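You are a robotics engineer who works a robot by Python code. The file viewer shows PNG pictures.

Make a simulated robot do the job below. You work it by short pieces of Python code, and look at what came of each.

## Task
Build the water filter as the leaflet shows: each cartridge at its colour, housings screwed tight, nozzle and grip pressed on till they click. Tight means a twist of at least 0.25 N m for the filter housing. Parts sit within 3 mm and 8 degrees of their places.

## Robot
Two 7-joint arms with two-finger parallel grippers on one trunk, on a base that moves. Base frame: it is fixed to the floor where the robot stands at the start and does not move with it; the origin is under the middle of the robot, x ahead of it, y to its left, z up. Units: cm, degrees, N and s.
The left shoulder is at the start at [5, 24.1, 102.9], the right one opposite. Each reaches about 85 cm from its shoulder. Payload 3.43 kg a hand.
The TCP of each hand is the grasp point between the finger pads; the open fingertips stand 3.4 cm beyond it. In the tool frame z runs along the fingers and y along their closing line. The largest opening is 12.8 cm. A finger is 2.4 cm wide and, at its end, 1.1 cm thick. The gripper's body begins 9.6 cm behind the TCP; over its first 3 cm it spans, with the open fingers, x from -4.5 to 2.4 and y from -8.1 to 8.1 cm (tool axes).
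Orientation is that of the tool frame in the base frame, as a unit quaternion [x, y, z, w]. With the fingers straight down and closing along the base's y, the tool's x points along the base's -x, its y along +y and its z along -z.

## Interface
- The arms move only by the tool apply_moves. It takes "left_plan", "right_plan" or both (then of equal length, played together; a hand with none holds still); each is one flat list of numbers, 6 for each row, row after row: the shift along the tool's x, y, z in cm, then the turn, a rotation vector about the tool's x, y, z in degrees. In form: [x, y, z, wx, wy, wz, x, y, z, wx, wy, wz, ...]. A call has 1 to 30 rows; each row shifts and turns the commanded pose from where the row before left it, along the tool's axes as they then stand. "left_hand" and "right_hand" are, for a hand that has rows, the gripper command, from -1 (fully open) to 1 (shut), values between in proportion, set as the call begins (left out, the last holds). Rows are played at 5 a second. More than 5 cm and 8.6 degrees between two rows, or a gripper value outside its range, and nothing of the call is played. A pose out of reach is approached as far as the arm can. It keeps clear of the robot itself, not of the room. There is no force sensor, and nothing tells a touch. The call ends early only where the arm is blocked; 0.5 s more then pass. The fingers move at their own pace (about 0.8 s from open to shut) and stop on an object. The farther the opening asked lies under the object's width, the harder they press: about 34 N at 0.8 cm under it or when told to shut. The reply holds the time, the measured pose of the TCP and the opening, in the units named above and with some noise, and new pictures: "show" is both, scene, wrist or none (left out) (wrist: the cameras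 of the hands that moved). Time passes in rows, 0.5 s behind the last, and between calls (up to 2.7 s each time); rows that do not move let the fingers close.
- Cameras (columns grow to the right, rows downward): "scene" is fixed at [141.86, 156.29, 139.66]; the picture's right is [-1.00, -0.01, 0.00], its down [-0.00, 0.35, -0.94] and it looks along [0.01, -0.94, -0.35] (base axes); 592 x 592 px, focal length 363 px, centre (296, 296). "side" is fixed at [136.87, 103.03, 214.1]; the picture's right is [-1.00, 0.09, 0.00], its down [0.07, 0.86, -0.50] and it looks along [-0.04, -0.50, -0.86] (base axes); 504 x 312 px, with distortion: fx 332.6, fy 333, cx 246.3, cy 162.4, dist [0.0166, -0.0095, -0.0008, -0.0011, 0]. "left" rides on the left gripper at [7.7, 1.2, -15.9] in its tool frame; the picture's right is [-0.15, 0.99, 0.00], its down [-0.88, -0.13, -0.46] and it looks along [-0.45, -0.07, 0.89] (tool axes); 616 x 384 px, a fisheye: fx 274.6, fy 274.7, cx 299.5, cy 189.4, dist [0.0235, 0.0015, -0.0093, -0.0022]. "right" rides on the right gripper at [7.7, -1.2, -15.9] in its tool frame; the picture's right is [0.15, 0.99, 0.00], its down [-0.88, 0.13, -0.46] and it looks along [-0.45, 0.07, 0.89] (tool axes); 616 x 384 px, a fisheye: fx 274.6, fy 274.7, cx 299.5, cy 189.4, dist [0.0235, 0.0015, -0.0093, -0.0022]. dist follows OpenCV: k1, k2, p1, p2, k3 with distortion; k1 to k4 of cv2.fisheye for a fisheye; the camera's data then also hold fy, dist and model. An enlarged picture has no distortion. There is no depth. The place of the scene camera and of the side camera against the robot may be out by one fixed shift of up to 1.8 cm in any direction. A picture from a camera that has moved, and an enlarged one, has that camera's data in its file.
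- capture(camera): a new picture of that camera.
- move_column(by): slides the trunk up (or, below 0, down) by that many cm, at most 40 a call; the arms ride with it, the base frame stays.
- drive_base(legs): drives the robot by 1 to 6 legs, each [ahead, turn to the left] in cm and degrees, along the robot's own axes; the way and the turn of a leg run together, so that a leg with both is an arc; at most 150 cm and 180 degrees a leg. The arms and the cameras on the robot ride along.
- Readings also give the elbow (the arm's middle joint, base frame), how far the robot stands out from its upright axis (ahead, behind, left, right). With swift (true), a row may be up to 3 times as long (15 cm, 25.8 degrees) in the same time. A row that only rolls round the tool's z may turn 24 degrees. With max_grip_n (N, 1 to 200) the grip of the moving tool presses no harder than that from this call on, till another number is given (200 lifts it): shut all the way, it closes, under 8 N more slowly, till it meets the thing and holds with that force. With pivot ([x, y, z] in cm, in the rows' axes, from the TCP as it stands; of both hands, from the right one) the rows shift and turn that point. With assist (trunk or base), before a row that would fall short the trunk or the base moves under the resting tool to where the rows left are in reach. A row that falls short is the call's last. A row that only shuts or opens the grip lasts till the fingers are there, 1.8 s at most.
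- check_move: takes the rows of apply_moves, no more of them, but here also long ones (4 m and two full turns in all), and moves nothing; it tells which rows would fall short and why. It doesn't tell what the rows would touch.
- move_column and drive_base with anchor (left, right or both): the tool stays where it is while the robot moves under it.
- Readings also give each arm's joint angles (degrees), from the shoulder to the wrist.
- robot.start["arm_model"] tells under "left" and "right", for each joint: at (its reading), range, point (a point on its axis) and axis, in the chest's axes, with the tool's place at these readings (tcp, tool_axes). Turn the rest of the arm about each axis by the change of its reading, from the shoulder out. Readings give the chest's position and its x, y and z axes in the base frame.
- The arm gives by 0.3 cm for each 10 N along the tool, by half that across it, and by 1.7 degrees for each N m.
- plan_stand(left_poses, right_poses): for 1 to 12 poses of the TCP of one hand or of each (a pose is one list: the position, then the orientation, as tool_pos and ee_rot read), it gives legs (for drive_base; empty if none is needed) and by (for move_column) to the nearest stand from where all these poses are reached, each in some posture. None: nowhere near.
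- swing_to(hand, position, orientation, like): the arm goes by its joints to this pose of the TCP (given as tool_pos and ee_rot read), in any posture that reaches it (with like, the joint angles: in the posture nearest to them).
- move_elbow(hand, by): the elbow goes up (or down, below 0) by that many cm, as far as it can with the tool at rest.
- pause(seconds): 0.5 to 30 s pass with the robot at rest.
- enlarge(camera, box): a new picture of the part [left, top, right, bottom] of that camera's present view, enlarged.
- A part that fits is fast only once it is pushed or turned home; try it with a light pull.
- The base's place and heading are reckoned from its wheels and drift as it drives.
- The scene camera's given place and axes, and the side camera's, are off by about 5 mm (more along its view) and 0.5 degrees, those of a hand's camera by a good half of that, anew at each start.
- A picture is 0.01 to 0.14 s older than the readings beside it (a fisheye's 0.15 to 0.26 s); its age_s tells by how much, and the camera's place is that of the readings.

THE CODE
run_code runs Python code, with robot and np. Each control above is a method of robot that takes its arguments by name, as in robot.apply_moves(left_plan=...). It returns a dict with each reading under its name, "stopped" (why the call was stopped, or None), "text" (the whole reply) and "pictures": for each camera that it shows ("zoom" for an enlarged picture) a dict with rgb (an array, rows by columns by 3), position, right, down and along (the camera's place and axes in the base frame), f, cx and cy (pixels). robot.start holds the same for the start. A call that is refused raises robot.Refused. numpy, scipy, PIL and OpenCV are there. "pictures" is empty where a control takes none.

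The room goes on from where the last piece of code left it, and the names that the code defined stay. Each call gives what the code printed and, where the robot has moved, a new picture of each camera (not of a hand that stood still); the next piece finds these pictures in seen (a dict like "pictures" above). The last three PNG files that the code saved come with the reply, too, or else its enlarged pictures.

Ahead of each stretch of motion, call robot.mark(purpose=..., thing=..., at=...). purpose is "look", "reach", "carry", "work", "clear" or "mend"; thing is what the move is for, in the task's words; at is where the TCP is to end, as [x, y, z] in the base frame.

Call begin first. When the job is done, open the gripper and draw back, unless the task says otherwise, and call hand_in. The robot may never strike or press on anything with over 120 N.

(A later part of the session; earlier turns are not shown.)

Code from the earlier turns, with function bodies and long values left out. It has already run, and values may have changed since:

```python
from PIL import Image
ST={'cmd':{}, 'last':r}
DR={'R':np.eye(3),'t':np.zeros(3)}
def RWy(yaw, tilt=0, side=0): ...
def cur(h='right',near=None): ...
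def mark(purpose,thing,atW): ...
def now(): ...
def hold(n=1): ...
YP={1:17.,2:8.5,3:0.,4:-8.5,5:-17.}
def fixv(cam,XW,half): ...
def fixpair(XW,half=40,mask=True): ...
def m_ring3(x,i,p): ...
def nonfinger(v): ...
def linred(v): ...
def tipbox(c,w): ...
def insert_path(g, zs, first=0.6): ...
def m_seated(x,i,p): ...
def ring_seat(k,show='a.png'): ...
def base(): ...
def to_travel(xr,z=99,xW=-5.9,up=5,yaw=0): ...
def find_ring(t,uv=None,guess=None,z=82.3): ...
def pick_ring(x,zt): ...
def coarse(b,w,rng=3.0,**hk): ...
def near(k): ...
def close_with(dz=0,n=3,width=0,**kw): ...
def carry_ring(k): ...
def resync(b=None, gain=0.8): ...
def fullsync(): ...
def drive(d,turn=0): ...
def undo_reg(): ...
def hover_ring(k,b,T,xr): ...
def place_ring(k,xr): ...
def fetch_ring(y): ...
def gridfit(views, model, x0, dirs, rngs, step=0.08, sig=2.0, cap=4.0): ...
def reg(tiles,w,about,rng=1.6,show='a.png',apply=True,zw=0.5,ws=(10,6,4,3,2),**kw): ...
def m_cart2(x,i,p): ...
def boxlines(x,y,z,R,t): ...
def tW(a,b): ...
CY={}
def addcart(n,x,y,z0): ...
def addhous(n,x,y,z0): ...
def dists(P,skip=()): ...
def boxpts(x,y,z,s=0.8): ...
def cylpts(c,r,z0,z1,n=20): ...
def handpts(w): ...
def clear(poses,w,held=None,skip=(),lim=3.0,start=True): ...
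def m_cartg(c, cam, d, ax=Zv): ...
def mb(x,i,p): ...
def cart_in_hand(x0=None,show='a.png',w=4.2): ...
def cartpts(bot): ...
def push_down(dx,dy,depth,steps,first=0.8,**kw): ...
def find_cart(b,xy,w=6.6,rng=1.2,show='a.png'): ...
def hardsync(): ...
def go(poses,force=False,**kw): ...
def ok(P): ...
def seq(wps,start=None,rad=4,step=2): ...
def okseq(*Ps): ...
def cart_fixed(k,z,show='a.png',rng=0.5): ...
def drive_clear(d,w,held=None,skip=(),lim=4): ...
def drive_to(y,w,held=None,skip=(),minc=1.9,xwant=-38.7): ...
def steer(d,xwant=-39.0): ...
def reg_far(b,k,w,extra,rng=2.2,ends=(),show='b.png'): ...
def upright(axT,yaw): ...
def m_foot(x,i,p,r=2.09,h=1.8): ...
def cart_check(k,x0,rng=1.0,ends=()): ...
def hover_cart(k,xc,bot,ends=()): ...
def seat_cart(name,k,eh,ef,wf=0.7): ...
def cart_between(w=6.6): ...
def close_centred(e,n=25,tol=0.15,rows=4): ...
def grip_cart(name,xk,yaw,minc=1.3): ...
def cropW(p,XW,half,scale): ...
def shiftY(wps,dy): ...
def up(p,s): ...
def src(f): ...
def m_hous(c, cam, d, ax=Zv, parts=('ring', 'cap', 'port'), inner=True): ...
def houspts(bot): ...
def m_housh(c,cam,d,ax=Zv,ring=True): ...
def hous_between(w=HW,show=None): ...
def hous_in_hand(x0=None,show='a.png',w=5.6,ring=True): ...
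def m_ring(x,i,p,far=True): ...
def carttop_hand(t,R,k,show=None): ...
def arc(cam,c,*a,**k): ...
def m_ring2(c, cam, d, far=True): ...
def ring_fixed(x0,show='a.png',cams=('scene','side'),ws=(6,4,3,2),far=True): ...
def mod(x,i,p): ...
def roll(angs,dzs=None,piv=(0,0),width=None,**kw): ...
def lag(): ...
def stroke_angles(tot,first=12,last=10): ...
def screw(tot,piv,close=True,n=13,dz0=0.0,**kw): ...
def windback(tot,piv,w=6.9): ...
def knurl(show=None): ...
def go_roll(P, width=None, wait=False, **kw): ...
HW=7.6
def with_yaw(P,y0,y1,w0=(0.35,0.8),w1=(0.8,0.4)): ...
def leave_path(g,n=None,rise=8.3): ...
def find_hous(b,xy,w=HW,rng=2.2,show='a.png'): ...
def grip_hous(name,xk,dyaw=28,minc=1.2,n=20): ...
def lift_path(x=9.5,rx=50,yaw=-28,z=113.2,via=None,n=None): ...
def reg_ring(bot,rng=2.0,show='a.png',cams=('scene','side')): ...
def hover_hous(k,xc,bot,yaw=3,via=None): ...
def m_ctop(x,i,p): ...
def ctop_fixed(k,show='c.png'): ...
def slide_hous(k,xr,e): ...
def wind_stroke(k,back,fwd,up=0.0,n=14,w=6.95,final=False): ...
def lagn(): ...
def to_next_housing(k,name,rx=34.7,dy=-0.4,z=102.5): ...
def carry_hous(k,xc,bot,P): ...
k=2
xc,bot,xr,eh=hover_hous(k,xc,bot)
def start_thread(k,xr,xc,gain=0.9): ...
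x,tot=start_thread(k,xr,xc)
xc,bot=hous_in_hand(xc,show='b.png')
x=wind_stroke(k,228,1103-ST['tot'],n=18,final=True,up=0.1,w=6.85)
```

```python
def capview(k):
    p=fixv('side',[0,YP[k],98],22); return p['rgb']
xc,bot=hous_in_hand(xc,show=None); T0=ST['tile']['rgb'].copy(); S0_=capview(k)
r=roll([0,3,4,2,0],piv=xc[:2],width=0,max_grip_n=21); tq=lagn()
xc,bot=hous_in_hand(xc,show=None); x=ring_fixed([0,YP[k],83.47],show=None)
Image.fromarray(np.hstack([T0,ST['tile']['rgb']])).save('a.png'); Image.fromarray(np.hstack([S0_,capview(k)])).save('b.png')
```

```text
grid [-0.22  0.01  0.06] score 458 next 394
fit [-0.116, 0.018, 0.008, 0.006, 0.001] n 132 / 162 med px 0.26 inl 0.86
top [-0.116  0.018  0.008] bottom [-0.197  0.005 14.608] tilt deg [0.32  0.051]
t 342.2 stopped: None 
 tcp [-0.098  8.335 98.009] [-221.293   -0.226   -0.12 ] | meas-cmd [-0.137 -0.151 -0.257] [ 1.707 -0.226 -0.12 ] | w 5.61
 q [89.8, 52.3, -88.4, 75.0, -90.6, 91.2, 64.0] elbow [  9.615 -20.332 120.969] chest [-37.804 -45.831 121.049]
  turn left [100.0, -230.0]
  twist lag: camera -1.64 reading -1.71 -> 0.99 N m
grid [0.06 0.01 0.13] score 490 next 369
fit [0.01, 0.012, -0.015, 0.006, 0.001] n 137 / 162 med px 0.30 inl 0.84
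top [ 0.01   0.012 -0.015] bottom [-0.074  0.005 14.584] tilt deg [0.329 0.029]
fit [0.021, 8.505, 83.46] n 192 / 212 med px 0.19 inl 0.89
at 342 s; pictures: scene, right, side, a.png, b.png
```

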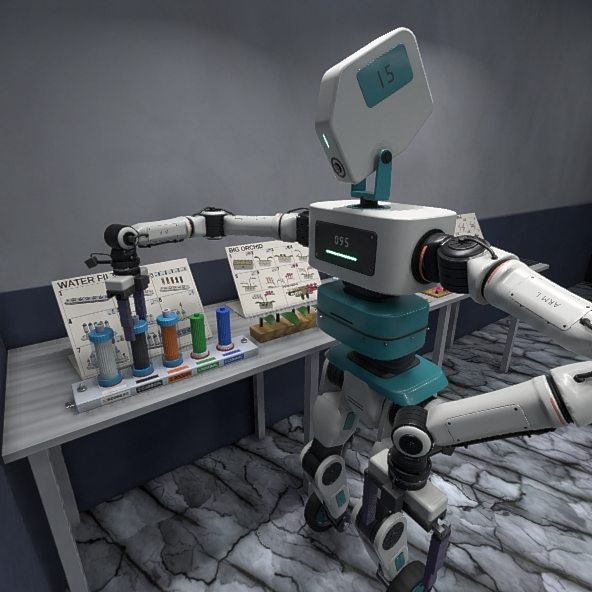

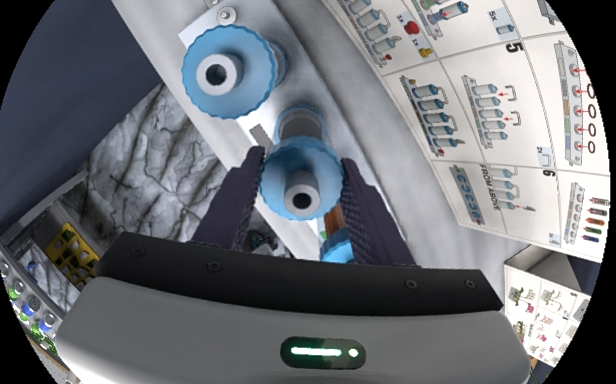

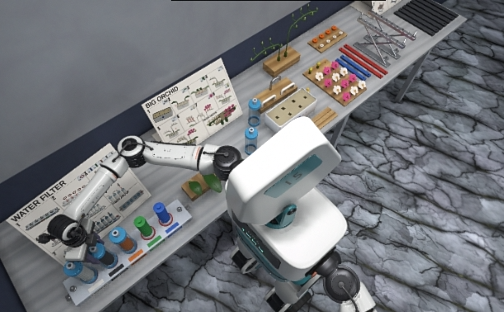

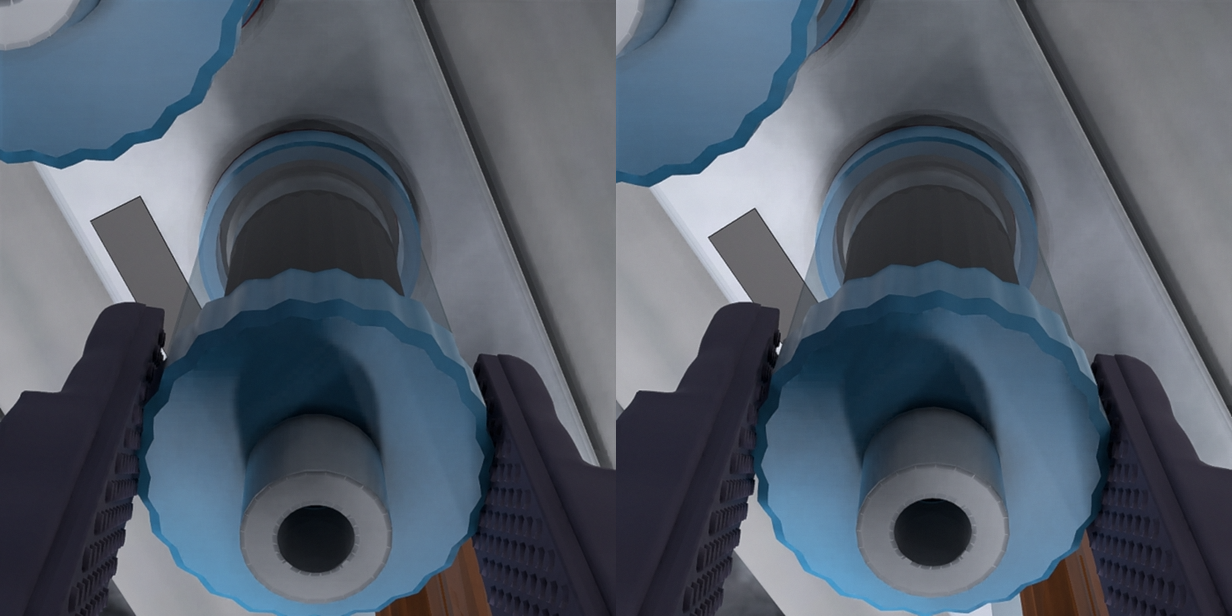

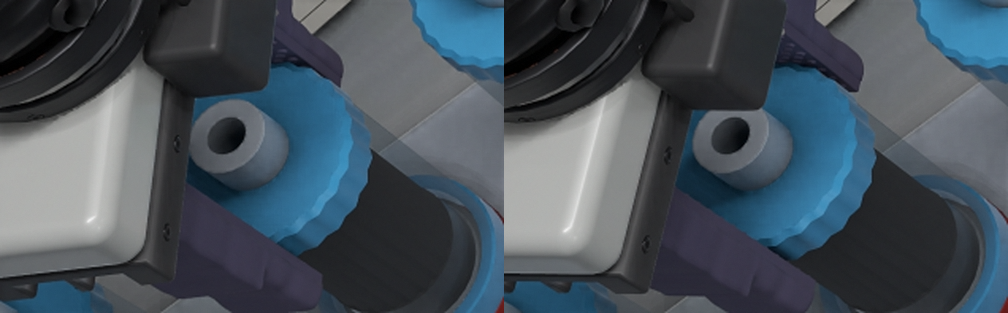

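```python
def to_next_housing(k,name,rx=34.7,dy=-0.4,z=102.5,rise=8.3,dx=0):
    addhous('H%d'%k,0,YP[k],83.48); CY.pop('c%d'%k,None)
    h=np.array(CY[name][0][:2]); c=cur(); g=np.array([h[0]+dx,base()[0][1]+rx,z,c[3]+95,0,0]); P=leave_path(g,n=13,rise=rise)
    cl=clear(P,HW,skip=('H%d'%k,)); assert all(v[0]>0.55 for v in cl.values()); cl=clear(P[3:],HW,start=False); assert all(v[0]>1.4 for v in cl.values())
    mark('clear','filter housing',g); r=go(np.vstack([hold(1),P]),width=HW)
    mark('reach','filter housing',[h[0],h[1],94.6]); r=drive_to(h[1]+dy,HW)
    b,t,R=now(); return find_hous(b,h+[0,dy])
xk=to_next_housing(2,'h4',dy=-1.1,z=103,rise=9,rx=33)
```

```text
clearance {'H3': (2.2, [0.0, 8.5, 98.3, -223.0]), 'H1': (2.2, [0.0, 8.5, 98.3, -223.0]), 'c5': (2.7, [3.9, -12.8, 103.0, -128.0])}
clearance {'H3': (2.2, [1.9, -1.7, 105.2, -167.3]), 'c5': (2.7, [3.9, -12.8, 103.0, -128.0])}
t 345.8 stopped: None 
 tcp [  3.766 -12.86  102.769] [-127.896   -0.244   -0.242] | meas-cmd [-0.113 -0.03  -0.231] [ 0.104 -0.244 -0.242] | w 7.63
 q [91.7, 91.3, -80.9, 121.7, -84.1, 99.0, -21.2] elbow [ 17.224 -39.219 121.509] chest [-37.781 -45.849 121.049]
clearance {'c5': (2.7, [3.9, -12.8, 103.0, -128.0]), 'h4': (3.0, [3.9, -63.8, 103.0, -128.0])}
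moved 55.86425422396687 heading 38.69112768877162 -> 38.230279165479786
t 349.0 stopped: None 
 tcp [  3.845 -69.333 102.819] [-128.462   -0.081    0.081] | meas-cmd [-0.095 -0.302 -0.181] [-0.001 -0.081  0.081] | w 7.63
 q [91.7, 91.3, -80.9, 121.9, -84.3, 99.1, -20.9] elbow [ 17.211 -95.887 121.569] chest [ -37.984 -101.713  121.039]
(array([ -37.984, -101.713]), np.float64(-0.3130979557879414))
now [  3.859 -69.268 102.735] [-128.48    -0.067    0.256] | -cmd [ 0.007  0.033 -0.042] [-0.011 -0.008  0.121]
grid [0.46 0.53] score 610 next 301
fit [4.457, -67.651, 79.757] n 133 / 162 med px 0.47 inl 0.81
at 349 s; pictures: scene, right, left, side, a.png
```

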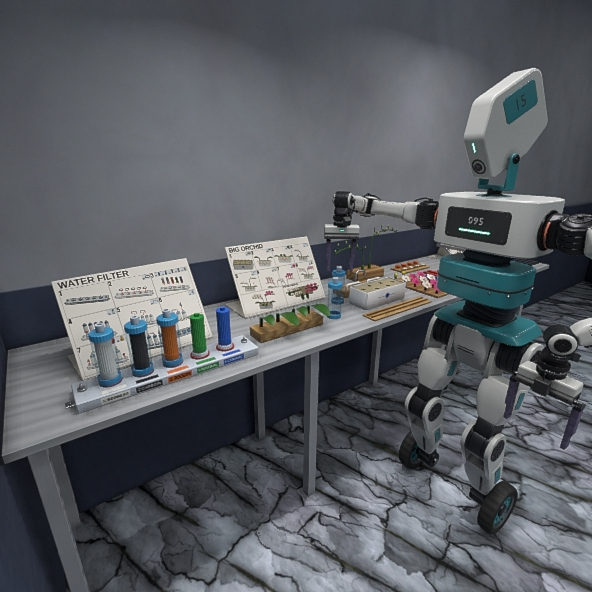

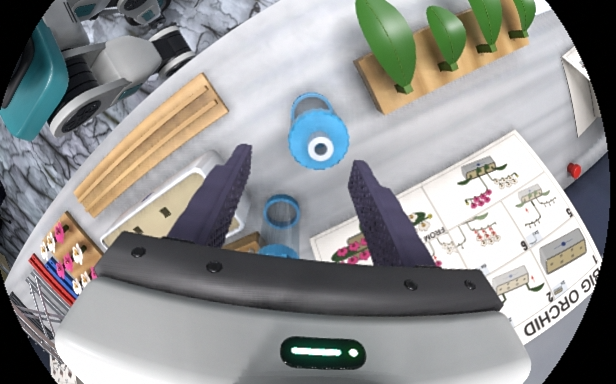

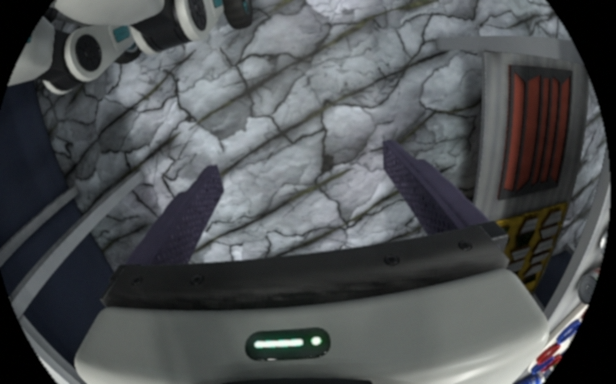

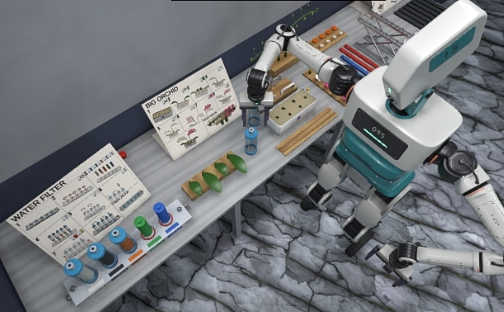

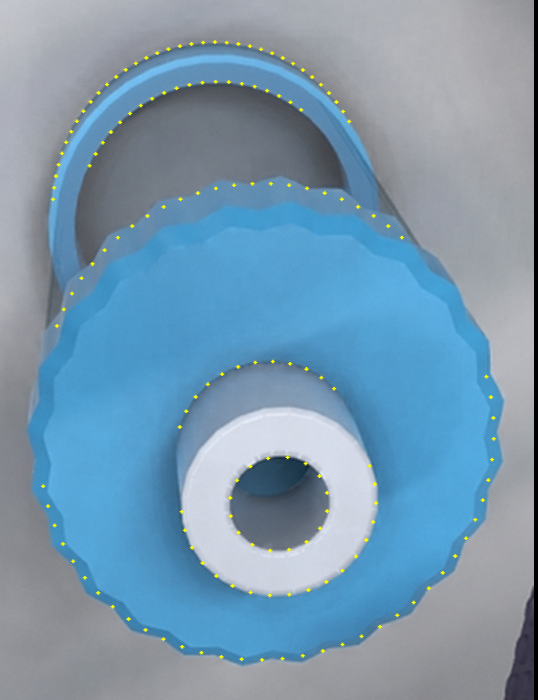

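```python
xc,bot=grip_hous('h4',xk+[0.05,0.05,0])
c=cur(); P=lift_path(rx=50,via=[c[0]+1.5,c[1]+3,109.5]); print(len(P),ok(P)); print(np.round(P[:,:4],1)); cl=clear(P[2:],5.7,held=houspts(bot),start=False)
```

```text
clearance {}
t 351.3 stopped: None 
 tcp [  4.277 -67.619  94.859] [-100.392   -0.275    0.236] | meas-cmd [-0.229 -0.017  0.229] [ 0.077 -0.275  0.236] | w 7.63
 q [82.1, 89.3, -87.2, 118.5, -92.5, 85.2, -50.7] elbow [ 17.039 -94.739 120.699] chest [ -38.046 -101.855  121.149]
grid [ 0.02 -0.14  0.22] score 560 next 427
fit [0.07, -0.164, 0.207] n 131 / 162 med px 0.61 inl 0.63
centre by [ 0.07  -0.164]
t 352.4 stopped: None 
 tcp [  4.271 -67.691  94.819] [-100.549   -0.118    0.196] | meas-cmd [-0.137  0.059  0.189] [-0.08  -0.118  0.196] | w 5.64
 q [82.0, 89.5, -87.1, 118.8, -92.5, 85.2, -50.4] elbow [ 17.185 -94.651 120.939] chest [ -38.045 -101.869  121.149]
grid [-0.15 -0.06  0.27] score 513 next 409
fit [-0.086, -0.05, 0.215, 0.004, 0.012] n 137 / 162 med px 0.29 inl 0.82
top [-0.086 -0.05   0.215] bottom [-0.15  -0.219 14.814] tilt deg [0.251 0.662]
10 OK
[[  4.4 -67.7  95.8 -97.5]
 [  4.5 -67.5  98.3 -90.8]
 [  4.8 -67.  101.9 -82.4]
 [  5.3 -66.  105.3 -74. ]
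 [  6.  -64.1 108.3 -65.6]
 [  6.9 -61.3 110.3 -57.2]
 [  7.8 -58.  111.4 -48.8]
 [  8.7 -54.6 112.4 -40.4]
 [  9.3 -52.6 113.  -33.7]
 [  9.5 -51.9 113.2 -30.3]]
clearance {}
at 352 s; pictures: scene, right, side, a.png
```

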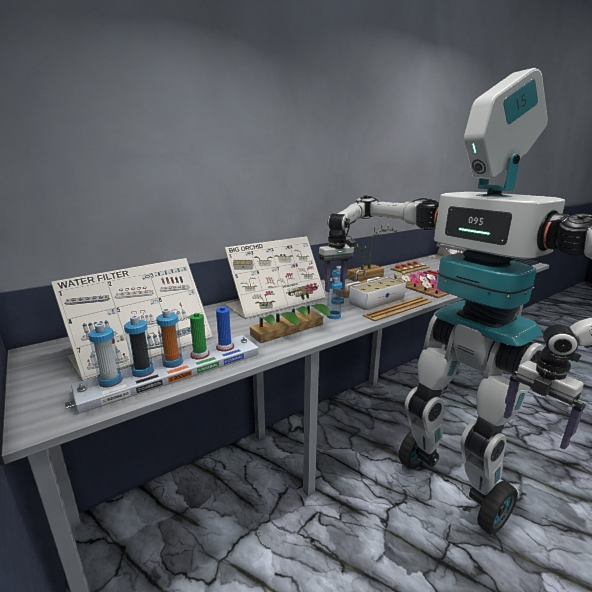

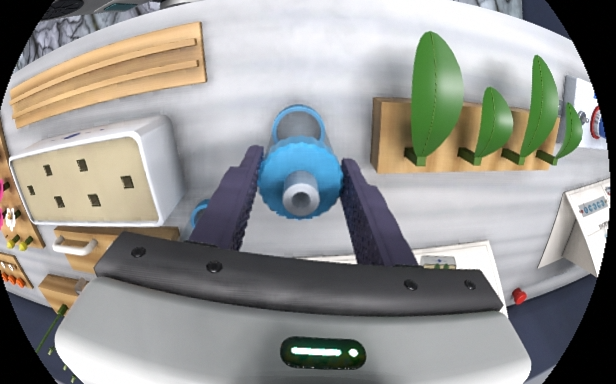

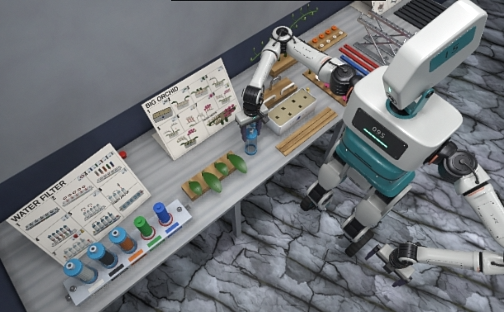

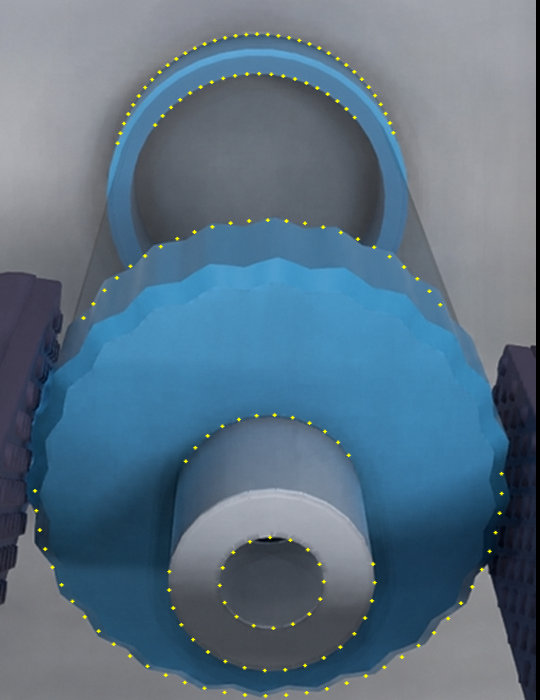

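```python
def carry_hous(k,xc,bot,P,short=1.5,minc=1.9):
    cl=clear(P[2:],5.7,held=houspts(bot),start=False); assert all(v[0]>1.5 for v in cl.values())
    mark('carry','filter housing',[0,YP[k],99.1]); r=go(P)
    r=drive_to(YP[k]-short,5.7,held=houspts(bot),minc=minc)
    xc,bot=hous_in_hand(xc,show=None); d=reg_ring(bot,show='c.png'); assert np.abs(d).max()<1.9; DR['t']=DR['t']+d*[1,1,0]
    return xc,bot
k=4; P=lift_path(x=2,rx=49,z=113.8,yaw=-20,via=[c[0]-0.3,c[1]+3,109.8],n=11); print(ok(P),P[-1])
xc,bot=carry_hous(k,xc,bot,P,short=4)
xc,bot,xr,eh=hover_hous(k,xc,bot); cf=ctop_fixed(k,show=None); print('fixed rel',xr[:2]-[0,YP[k]]-cf[:2])
```

```text
OK [  2.    -52.869 113.8   -21.929   0.      0.   ]
clearance {}
t 355.1 stopped: None 
 tcp [  1.8   -52.962 114.089] [-21.862   0.357   0.064] | meas-cmd [-0.2   -0.093  0.289] [0.067 0.357 0.064] | w 5.63
 q [109.6, 56.9, -88.6, 79.2, -82.8, 109.3, -135.0] elbow [ 11.177 -79.597 127.329] chest [ -38.04  -101.848  121.169]
clearance {'c5': (2.1, [2.0, -18.3, 113.8, -21.9]), 'c4': (2.3, [2.0, -12.5, 113.8, -21.9])}
moved 40.56335538389299 heading 38.230279165479786 -> 39.599424554872606
t 357.4 stopped: None 
 tcp [  0.327 -11.271 113.849] [-20.485  -0.095   0.131] | meas-cmd [-0.242  0.093  0.049] [ 0.075 -0.095  0.131] | w 5.63
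 q [109.5, 56.8, -88.5, 78.6, -82.5, 109.4, -135.1] elbow [ 10.324 -37.979 127.239] chest [-38.29  -61.285 121.139]
(array([-38.29 , -61.285]), np.float64(1.0560474336048713))
grid [ 0.06  0.08 -0.08] score 533 next 445
fit [-0.105, 0.038, 0.248, 0.003, 0.017] n 136 / 162 med px 0.17 inl 0.88
top [-0.105  0.038  0.248] bottom [-0.156 -0.204 14.846] tilt deg [0.199 0.952]
now [  0.405 -11.406 113.935] [-20.614  -0.269   0.089] | -cmd [ 0.039 -0.067  0.043] [-0.062 -0.124  0.001]
grid [0.3 0.1 0.1] score 782 next 673
fit [0.91, -11.267, 99.129] n 206 / 212 med px 0.54 inl 0.80
ring (fixed) - predicted [0.304 0.123 0.04 ]
clearance {'c4': (1.1, [0.0, -8.6, 112.5, 3.0]), 'H3': (2.7, [0.0, -8.6, 112.5, 3.0])}
t 359.2 stopped: None 
 tcp [  0.114  -8.717 112.529] [ 2.932 -0.064  1.127] | meas-cmd [ 0.067 -0.115 -0.018] [-0.068  0.135  0.175] | w 5.63
 q [106.5, 52.8, -87.6, 72.2, -83.8, 107.5, -161.0] elbow [  9.216 -36.258 126.849] chest [-37.996 -61.192 121.059]
grid [-0.01  0.01  0.06] score 532 next 426
fit [-0.105, 0.037, 0.243, 0.003, 0.016] n 139 / 162 med px 0.17 inl 0.88
top [-0.105  0.037  0.243] bottom [-0.156 -0.202 14.841] tilt deg [0.199 0.94 ]
now [  0.157  -8.838 112.751] [ 2.742 -0.133  1.302] | -cmd [ 0.11  -0.236  0.204] [-0.258  0.066  0.35 ]
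fit [0.116, -8.585, 97.885] n 204 / 212 med px 0.18 inl 1.00
grid [-0.18  0.  ] score 122 next 89
fit [-0.194, -8.457] n 37 / 40 med px 0.67 inl 0.70
fixed [ 0.116 -0.085 97.885] hand rel [ 0.211 -0.266]
fit [-0.008, -8.539, 96.143] n 83 / 86 med px 0.21 inl 0.81
fixed rel [ 0.124 -0.045]
at 359 s; pictures: scene, right, left, side, c.png, a.png, b.png
```

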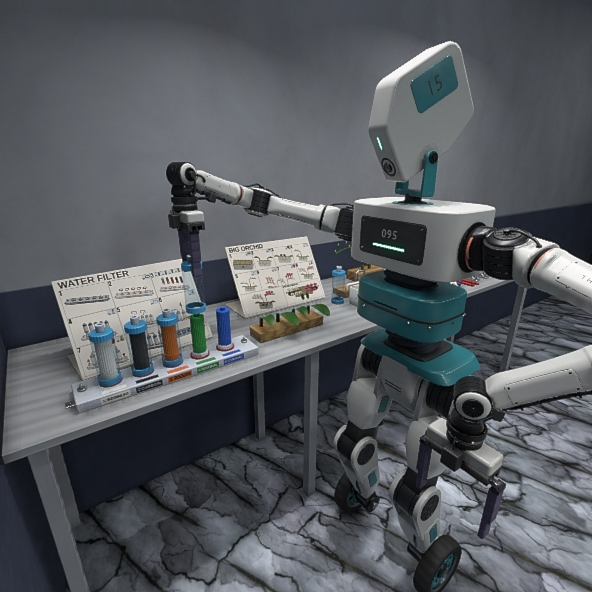

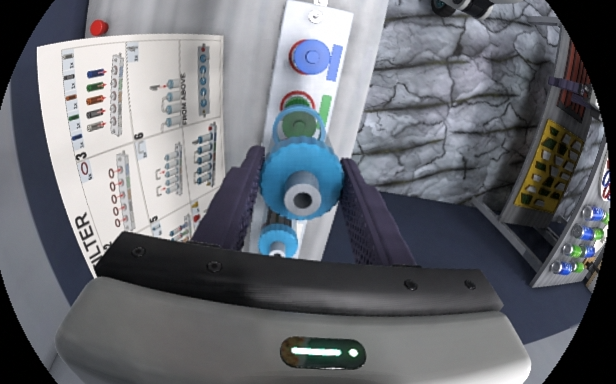

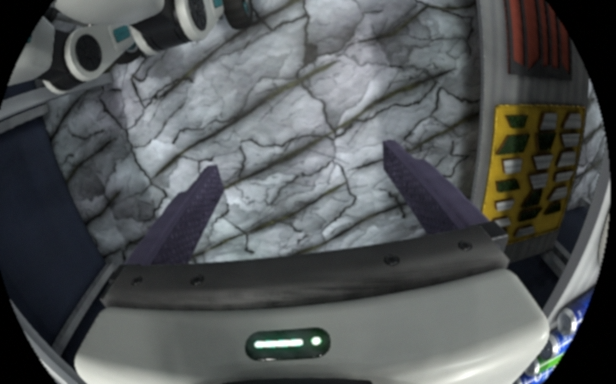

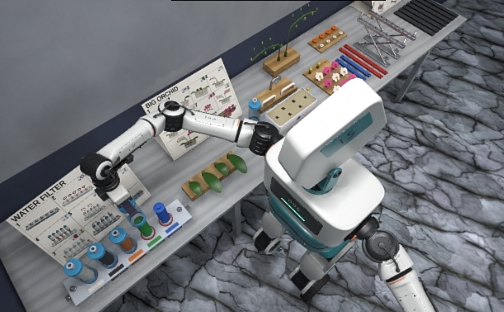

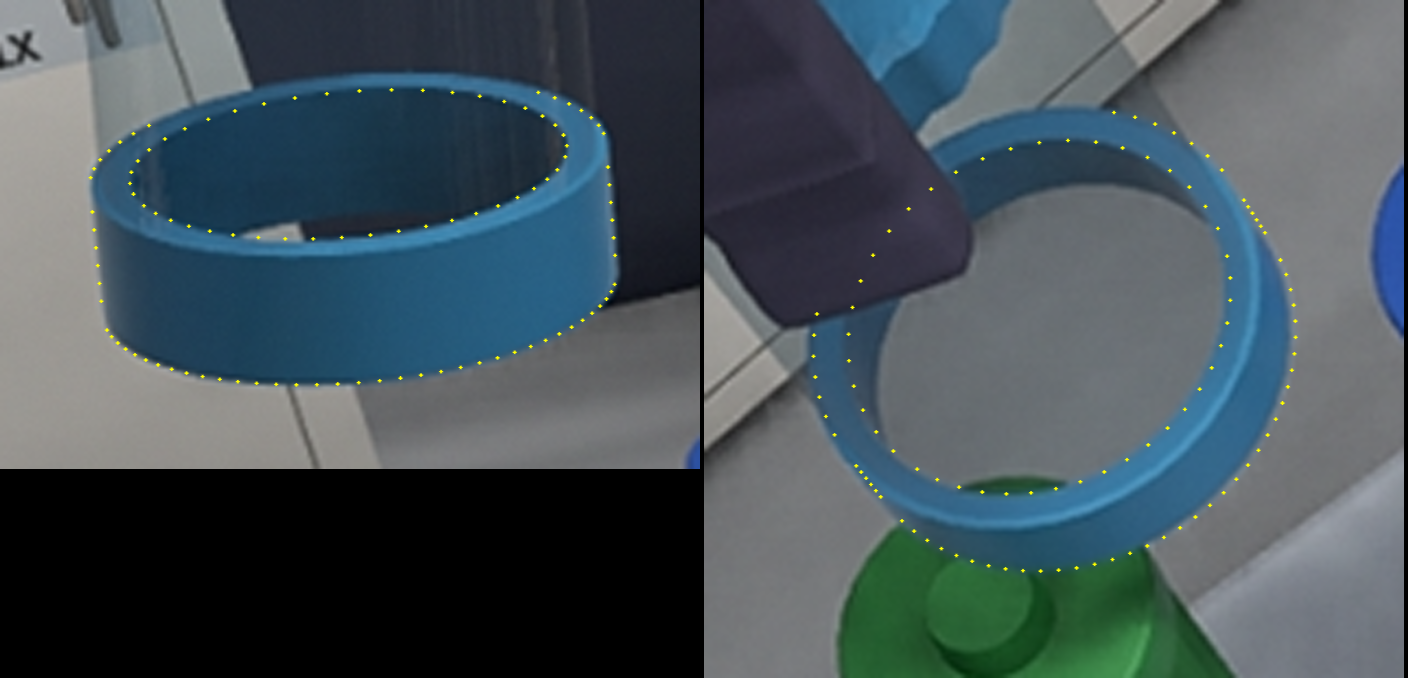

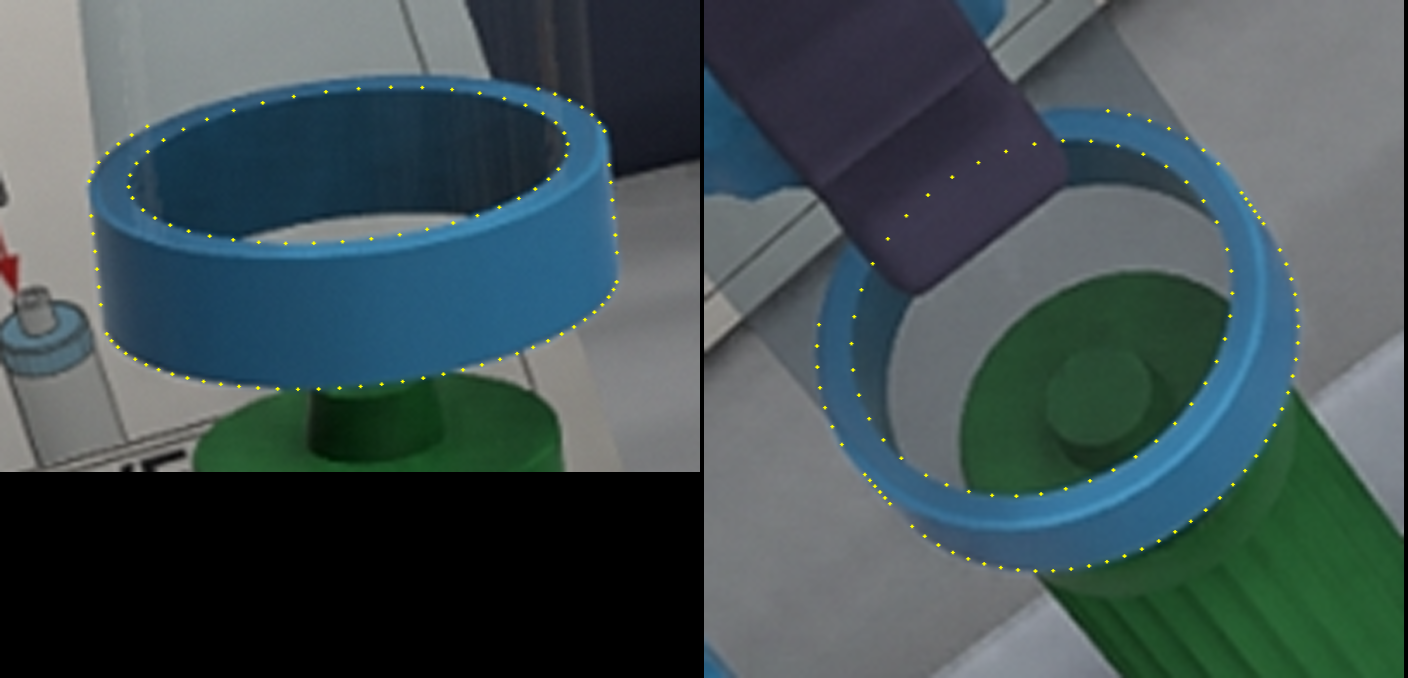

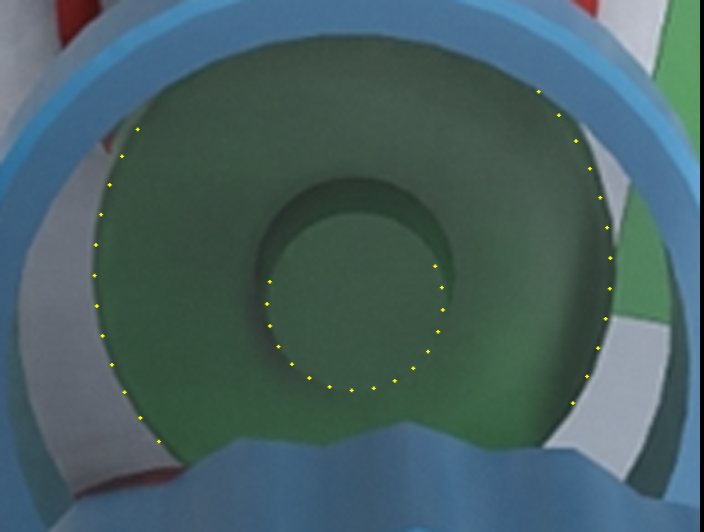

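```python
xr=slide_hous(k,xr,[0.13,-0.11]); assert np.hypot(xr[0],xr[1]-YP[k])<0.36 and xr[2]<85.35
x,tot=start_thread(k,xr,xc); xc,bot=hous_in_hand(xc,show='b.png')
ST['pv']=np.array(xc[:2]); ST['zr']=x[2]; ST['tot']=tot
```

```text
t 361.4 stopped: None 
 tcp [-0.24  -8.6   99.619] [ 2.932 -0.064  1.127] | meas-cmd [-0.158 -0.108 -0.073] [-0.068  0.135  0.175] | w 5.63
 q [94.6, 57.0, -92.5, 79.7, -86.6, 91.4, -159.0] elbow [ 10.751 -36.803 122.089] chest [-37.954 -61.251 120.889]
fit [-0.099, -8.556, 84.946] n 194 / 212 med px 0.17 inl 0.90
rim - boss top [-0.099 -0.056  0.366]
t 362.7 stopped: None 
 tcp [-0.198 -8.595 98.959] [ 2.932 -0.2    0.443] | meas-cmd [-0.205 -0.154  0.216] [-0.068 -0.2    0.443] | w 5.63
 q [94.0, 56.5, -92.9, 79.7, -87.5, 90.9, -158.7] elbow [ 10.47  -36.401 121.949] chest [-38.024 -61.259 120.949]
fit [0.0, -8.489, 84.238] n 196 / 212 med px 0.17 inl 0.92
rim [ 0.     0.011 84.238]
t 366.1 stopped: None 
 tcp [-0.145 -8.561 98.829] [-321.618    0.143    0.179] | meas-cmd [-0.203 -0.164  0.311] [0.082 0.143 0.179] | w 5.63
 q [94.5, 56.6, -94.8, 80.0, -87.2, 89.3, 165.9] elbow [ 10.466 -36.615 122.359] chest [-37.998 -61.306 121.199]
  turn left [0.0, -330.0]
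fit [0.012, -8.498, 84.004] n 194 / 212 med px 0.17 inl 0.90
rim [ 0.012  0.002 84.004] turned 324.7
grid [ 0.06  0.01 -0.08] score 505 next 410
fit [-0.063, 0.021, 0.177, -0.001, 0.003] n 134 / 162 med px 0.21 inl 0.83
top [-0.063  0.021  0.177] bottom [-0.049 -0.021 14.777] tilt deg [-0.055  0.163]
at 366 s; pictures: scene, right, side, a.png, b.png
```

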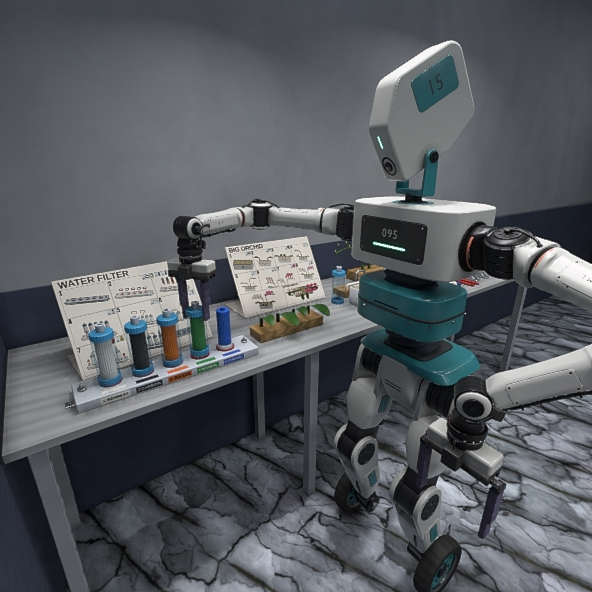

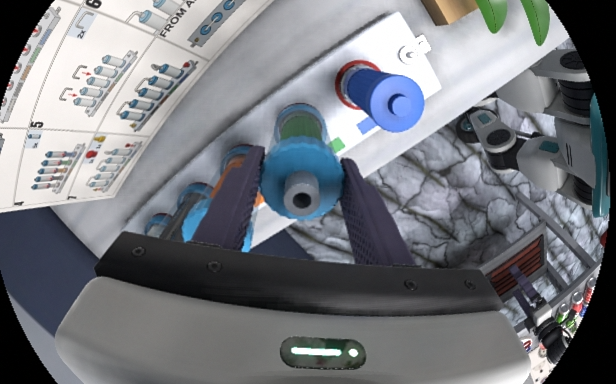

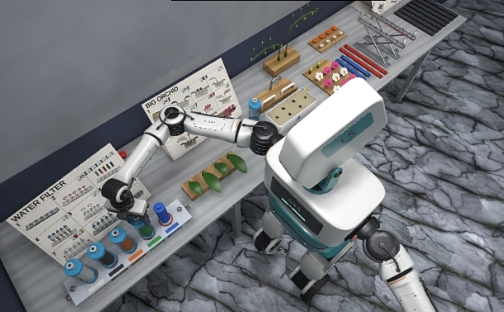

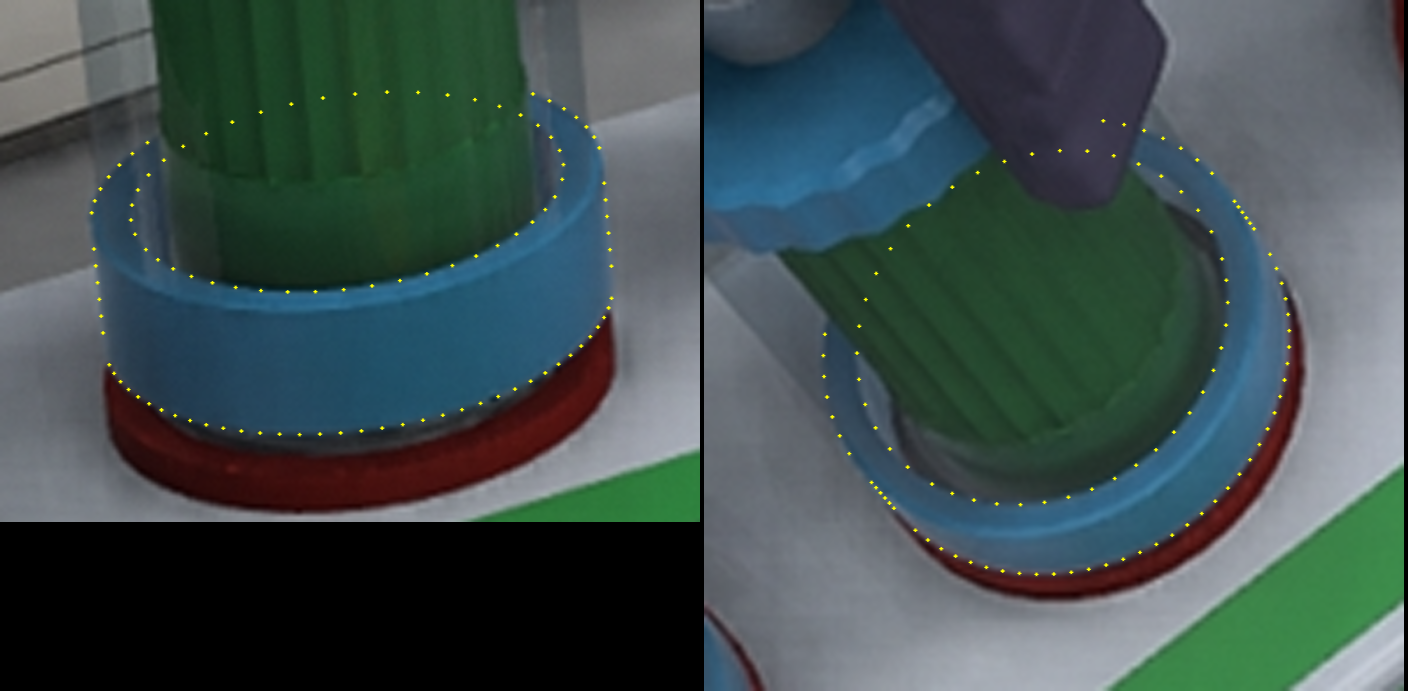

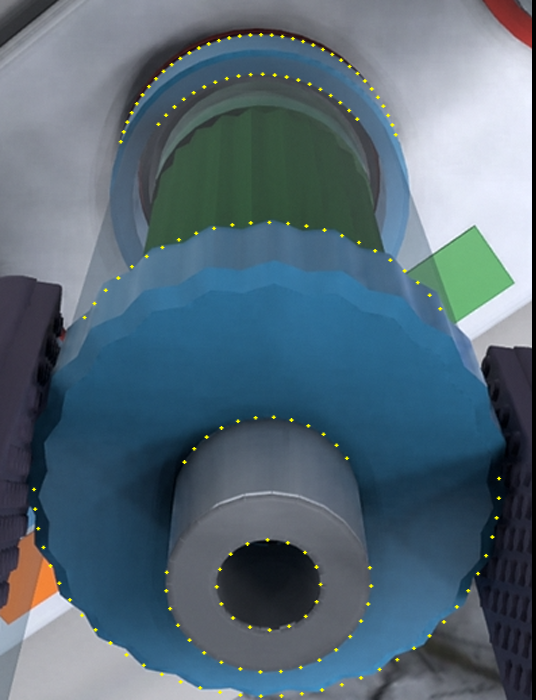

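```python
def wind_stroke(k,back,fwd,up=0.0,n=14,w=6.85,final=False):
    A_=np.r_[0,-stroke_angles(back)]; dz=np.r_[0,np.full(len(A_)-1,-up/(len(A_)-1))]
    r=roll(A_,dz,piv=ST['pv'],width=w); e=hous_between(w); assert np.abs(e[:2]).max()<0.5
    if fwd is None: fwd=min(back+4,166-r['right_joint angles'][6])
    if final: A_=np.r_[stroke_angles(fwd-18,first=8.4,last=12),7,5,4,2,0]
    else: A_=stroke_angles(fwd,first=8.4)
    dz=A_*0.25/360*(0.8 if final else 1)
    if abs(e[1])>0.2 or abs(e[0])>0.3:
        c=cur(); c[:3]+=RWy(*c[3:])@np.array([e[0],e[1],0]); print('centre by',e[:2]); go(np.array([c]*2),width=0,max_grip_n=n,force=True); ST['pv']=np.zeros(2)
        r=roll(A_,dz,piv=ST['pv'])
    else:
        ST['pv']=np.array(e[:2])*[1,0.5]; r=roll(np.r_[0,A_],np.r_[0,dz],piv=ST['pv'],width=0,max_grip_n=n)
    x=ring_fixed([0,YP[k],ST['zr']-fwd/360*0.24]); print('rim',x-[0,YP[k],0],'turned',fwd,'down %.3f'%(ST['zr']-x[2])); ST['zr']=x[2]; ST['tot']+=fwd; return x
def finish_screw(k):
    mark('work','filter housing',cur()[:3]-[0,0,0.3])
    x=wind_stroke(k,329,None,up=0.2); assert 83.70<x[2]<83.83
    x=wind_stroke(k,329,None,up=0.05); print(ST['tot']); assert 83.50<x[2]<83.62 and lagn()<0.2
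    x=wind_stroke(k,235,1112-ST['tot'],n=20,final=True,up=0.1); return lagn()
tq=finish_screw(k)
```

```text
t 370.3 stopped: None 
 tcp [-0.189 -8.552 98.759] [7.508 0.045 0.106] | meas-cmd [-0.22  -0.131  0.041] [0.208 0.045 0.106] | w 6.83
 q [91.8, 56.7, -90.7, 79.9, -89.1, 91.0, -163.3] elbow [ 10.501 -36.86  121.669] chest [-37.951 -61.215 121.209]
  turn left [330.0, 0.0]
grid [-0.14  0.18  0.14] score 547 next 433
fit [-0.075, 0.215, 0.138] n 135 / 162 med px 0.46 inl 0.70
centre by [-0.075  0.215]
t 371.4 stopped: None 
 tcp [-0.234 -8.528 98.799] [7.508 0.045 0.106] | meas-cmd [-0.043 -0.155  0.081] [0.208 0.045 0.106] | w 5.67
 q [91.9, 56.5, -90.7, 80.1, -89.2, 91.1, -163.0] elbow [ 10.571 -36.532 121.599] chest [-37.945 -61.208 121.209]
t 375.0 stopped: None 
 tcp [-0.301 -8.564 98.589] [-321.939    0.161    0.019] | meas-cmd [-0.11  -0.191  0.1  ] [0.061 0.161 0.019] | w 5.63
 q [93.2, 56.5, -93.4, 80.1, -88.2, 89.5, 166.6] elbow [ 10.461 -36.573 122.249] chest [-38.034 -61.239 121.139]
  turn left [0.0, -330.0]
fit [0.013, -8.493, 83.773] n 194 / 212 med px 0.23 inl 0.91
rim [ 0.013  0.007 83.773] turned 329.3 down 0.231
t 379.0 stopped: None 
 tcp [-0.312 -8.53  98.319] [ 7.252 -0.228  0.345] | meas-cmd [-0.121 -0.157 -0.22 ] [ 0.252 -0.228  0.345] | w 6.83
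 q [93.3, 56.5, -93.1, 79.9, -87.9, 90.0, -162.8] elbow [ 10.605 -36.585 121.969] chest [-38.009 -61.336 120.979]
  turn left [330.0, -10.0]
grid [0.02 0.02 0.06] score 547 next 445
fit [0.095, 0.012, -0.013] n 129 / 162 med px 0.52 inl 0.66
t 383.7 stopped: None 
 tcp [-0.145 -8.561 98.089] [-321.617   -0.108    0.232] | meas-cmd [ 0.094 -0.171 -0.222] [ 0.183 -0.108  0.232] | w 5.63
 q [94.7, 56.3, -95.5, 79.8, -87.0, 89.1, 166.0] elbow [ 10.386 -36.282 122.089] chest [-38.054 -61.248 120.789]
  turn left [0.0, -330.0]
fit [-0.002, -8.488, 83.559] n 194 / 212 med px 0.20 inl 0.86
rim [-0.002  0.012 83.559] turned 328.8 down 0.214
982.8
  twist lag: camera -0.10 reading -0.18 -> 0.08 N m
t 387.0 stopped: None 
 tcp [-0.13  -8.381 98.269] [-86.34   -0.151   0.058] | meas-cmd [-0.039  0.087 -0.142] [ 0.46  -0.151  0.058] | w 6.84
 q [93.9, 56.7, -94.2, 79.9, -87.6, 89.3, -69.4] elbow [ 10.412 -36.699 121.789] chest [-38.054 -61.248 120.829]
  turn left [240.0, -100.0]
grid [ 0.02 -0.06  0.14] score 576 next 446
fit [0.049, -0.058, 0.118] n 131 / 162 med px 0.53 inl 0.65
t 390.5 stopped: None 
 tcp [-0.284 -8.655 98.159] [-214.874   -0.233   -0.107] | meas-cmd [-0.14  -0.098 -0.18 ] [ 1.126 -0.233 -0.107] | w 5.61
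 q [92.3, 56.8, -92.7, 80.6, -88.7, 89.4, 59.6] elbow [ 10.549 -36.719 122.229] chest [-37.948 -61.307 121.359]
  turn left [110.0, -230.0]
fit [-0.277, -8.402, 83.639] n 194 / 212 med px 0.32 inl 0.80
rim [-0.277  0.098 83.639] turned 129.20000000000005 down -0.081
  twist lag: camera -1.07 reading -1.13 -> 0.64 N m
at 391 s; pictures: scene, right, side, a.png
```

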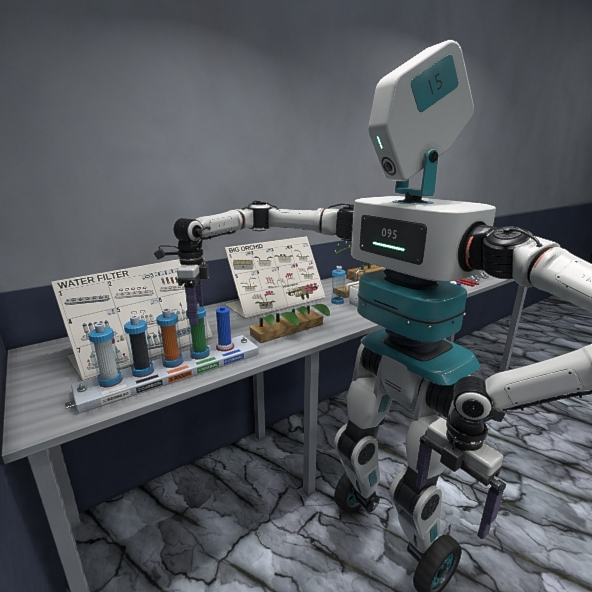

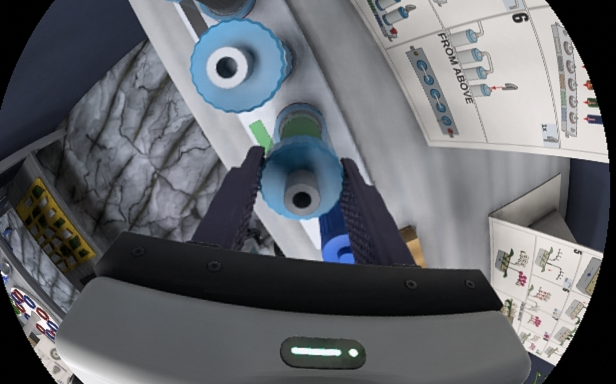

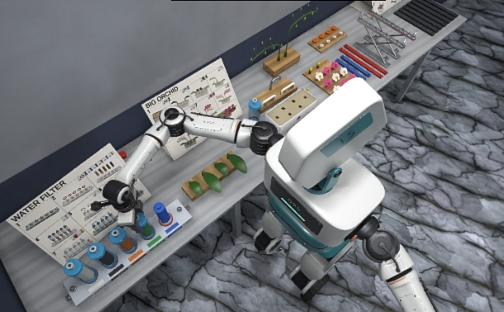

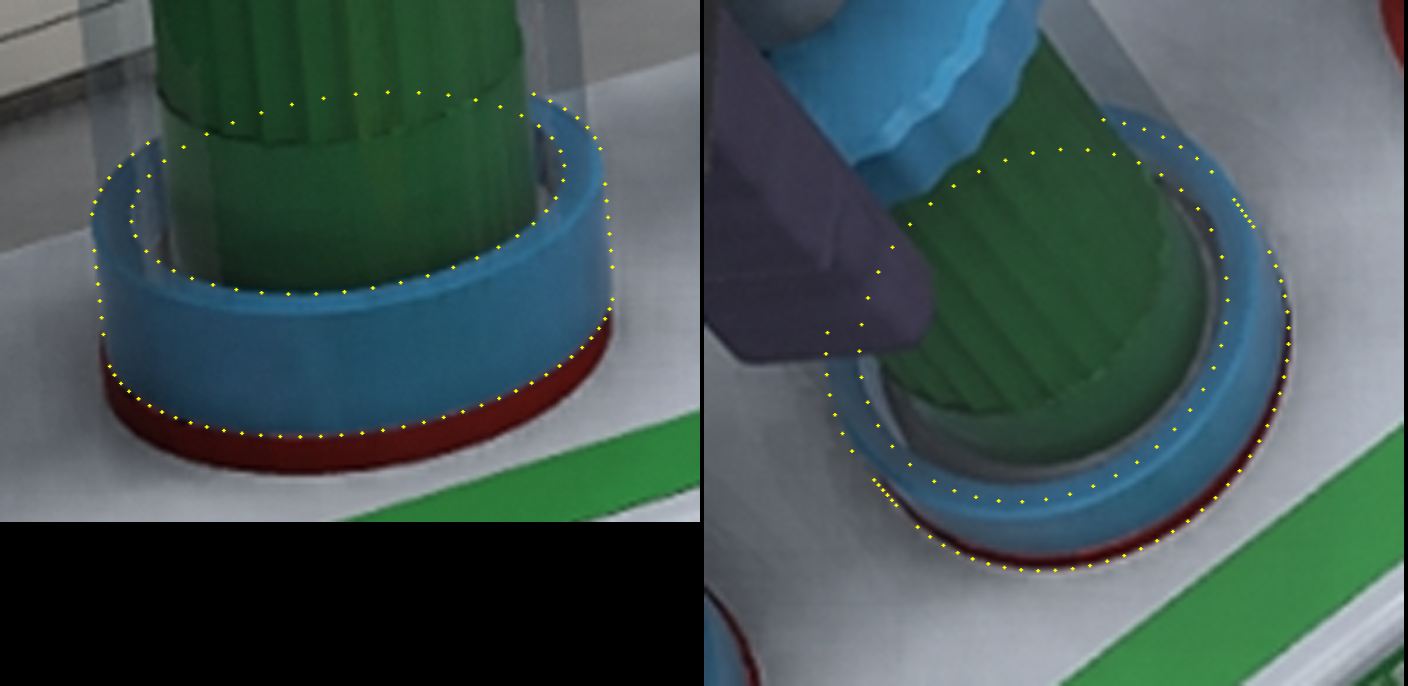

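```python
x=ring_fixed([0,YP[k],83.485],ws=(3,2,2)); print(x-[0,YP[k],0])
for j in (1,2,3): print(j,ring_fixed([0.01,YP[j]+0.01,83.475],ws=(3,2,2),show=None)-[0,YP[j],0])
```

```text
fit [0.001, -8.493, 83.482] n 188 / 212 med px 0.18 inl 0.88
[ 0.001  0.007 83.482]
fit [0.001, 17.024, 83.47] n 199 / 212 med px 0.23 inl 0.88
1 [ 0.001  0.024 83.47 ]
fit [0.006, 8.508, 83.469] n 190 / 212 med px 0.15 inl 0.90
2 [ 0.006  0.008 83.469]
fit [-0.0, 0.018, 83.482] n 191 / 212 med px 0.28 inl 0.86
3 [-0.     0.018 83.482]
at 391 s; pictures: a.png
```

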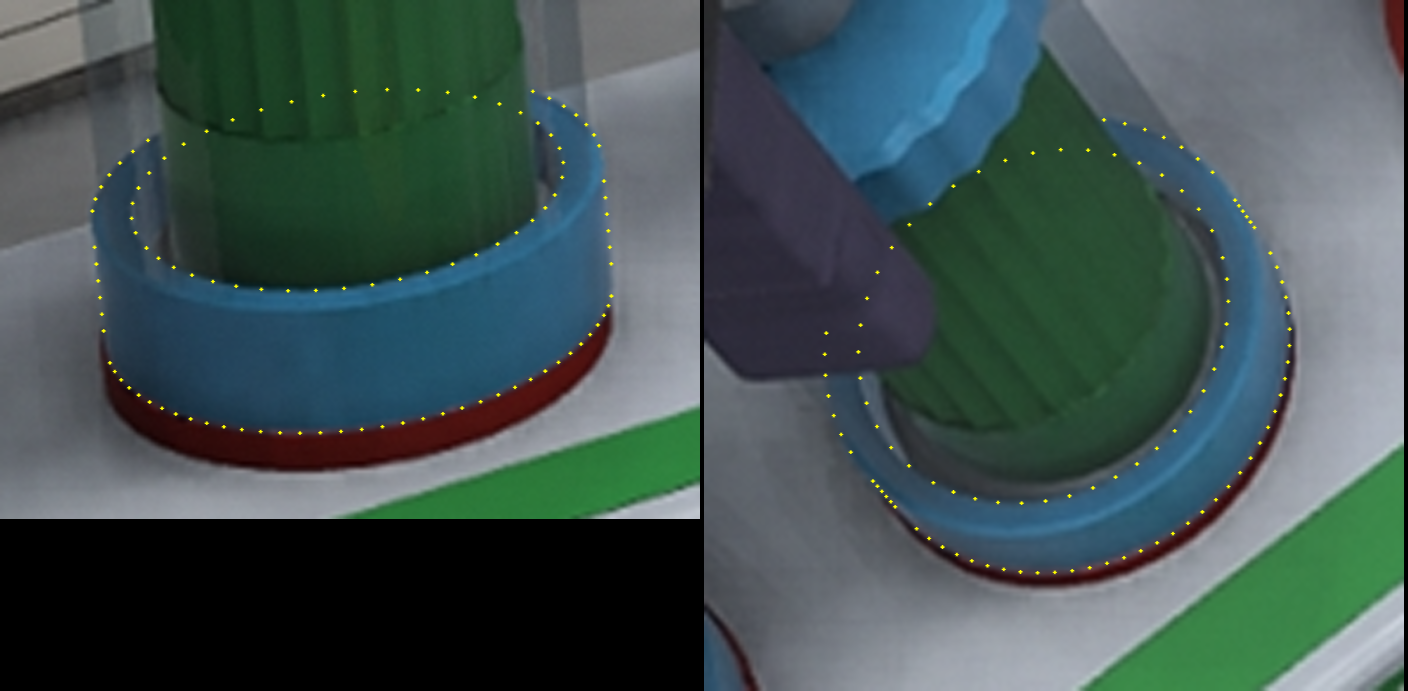

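```python
xk=to_next_housing(4,'h5',dy=-0.8)
```

```text
clearance {'H3': (2.9, [-0.1, -8.6, 98.3, -216.0])}
clearance {'H4': (2.7, [1.7, -10.7, 106.0, -185.4])}
t 394.2 stopped: None 
 tcp [ 15.259 -26.779 102.159] [-120.678   -0.173   -0.151] | meas-cmd [-0.052 -0.171 -0.341] [ 0.322 -0.173 -0.151] | w 7.61
 q [95.5, 95.6, -86.1, 101.4, -88.4, 99.3, -52.4] elbow [ 16.865 -56.25  120.639] chest [-37.976 -61.375 120.949]
clearance {'h5': (2.5, [15.3, -75.6, 102.5, -121.0])}
moved 53.37126286682749 heading 39.599424554872606 -> 38.352885492977784
t 397.4 stopped: None 
 tcp [ 16.609 -81.399 102.159] [-122.058   -0.247   -0.067] | meas-cmd [ 0.228 -0.254 -0.341] [ 0.189 -0.247 -0.067] | w 7.61
 q [95.5, 95.5, -86.0, 101.4, -88.4, 99.4, -52.2] elbow [  17.463 -111.141  120.899] chest [ -37.65  -114.745  120.789]
(array([ -37.65 , -114.745]), np.float64(-0.1904916282899507))
now [ 16.546 -81.523 102.262] [-122.124   -0.253   -0.15 ] | -cmd [-0.031 -0.062  0.052] [-0.002 -0.053 -0.063]
grid [0.88 0.39] score 616 next 287
fit [16.227, -79.634, 79.912] n 128 / 162 med px 0.57 inl 0.66
at 397 s; pictures: scene, right, left, side, a.png
```

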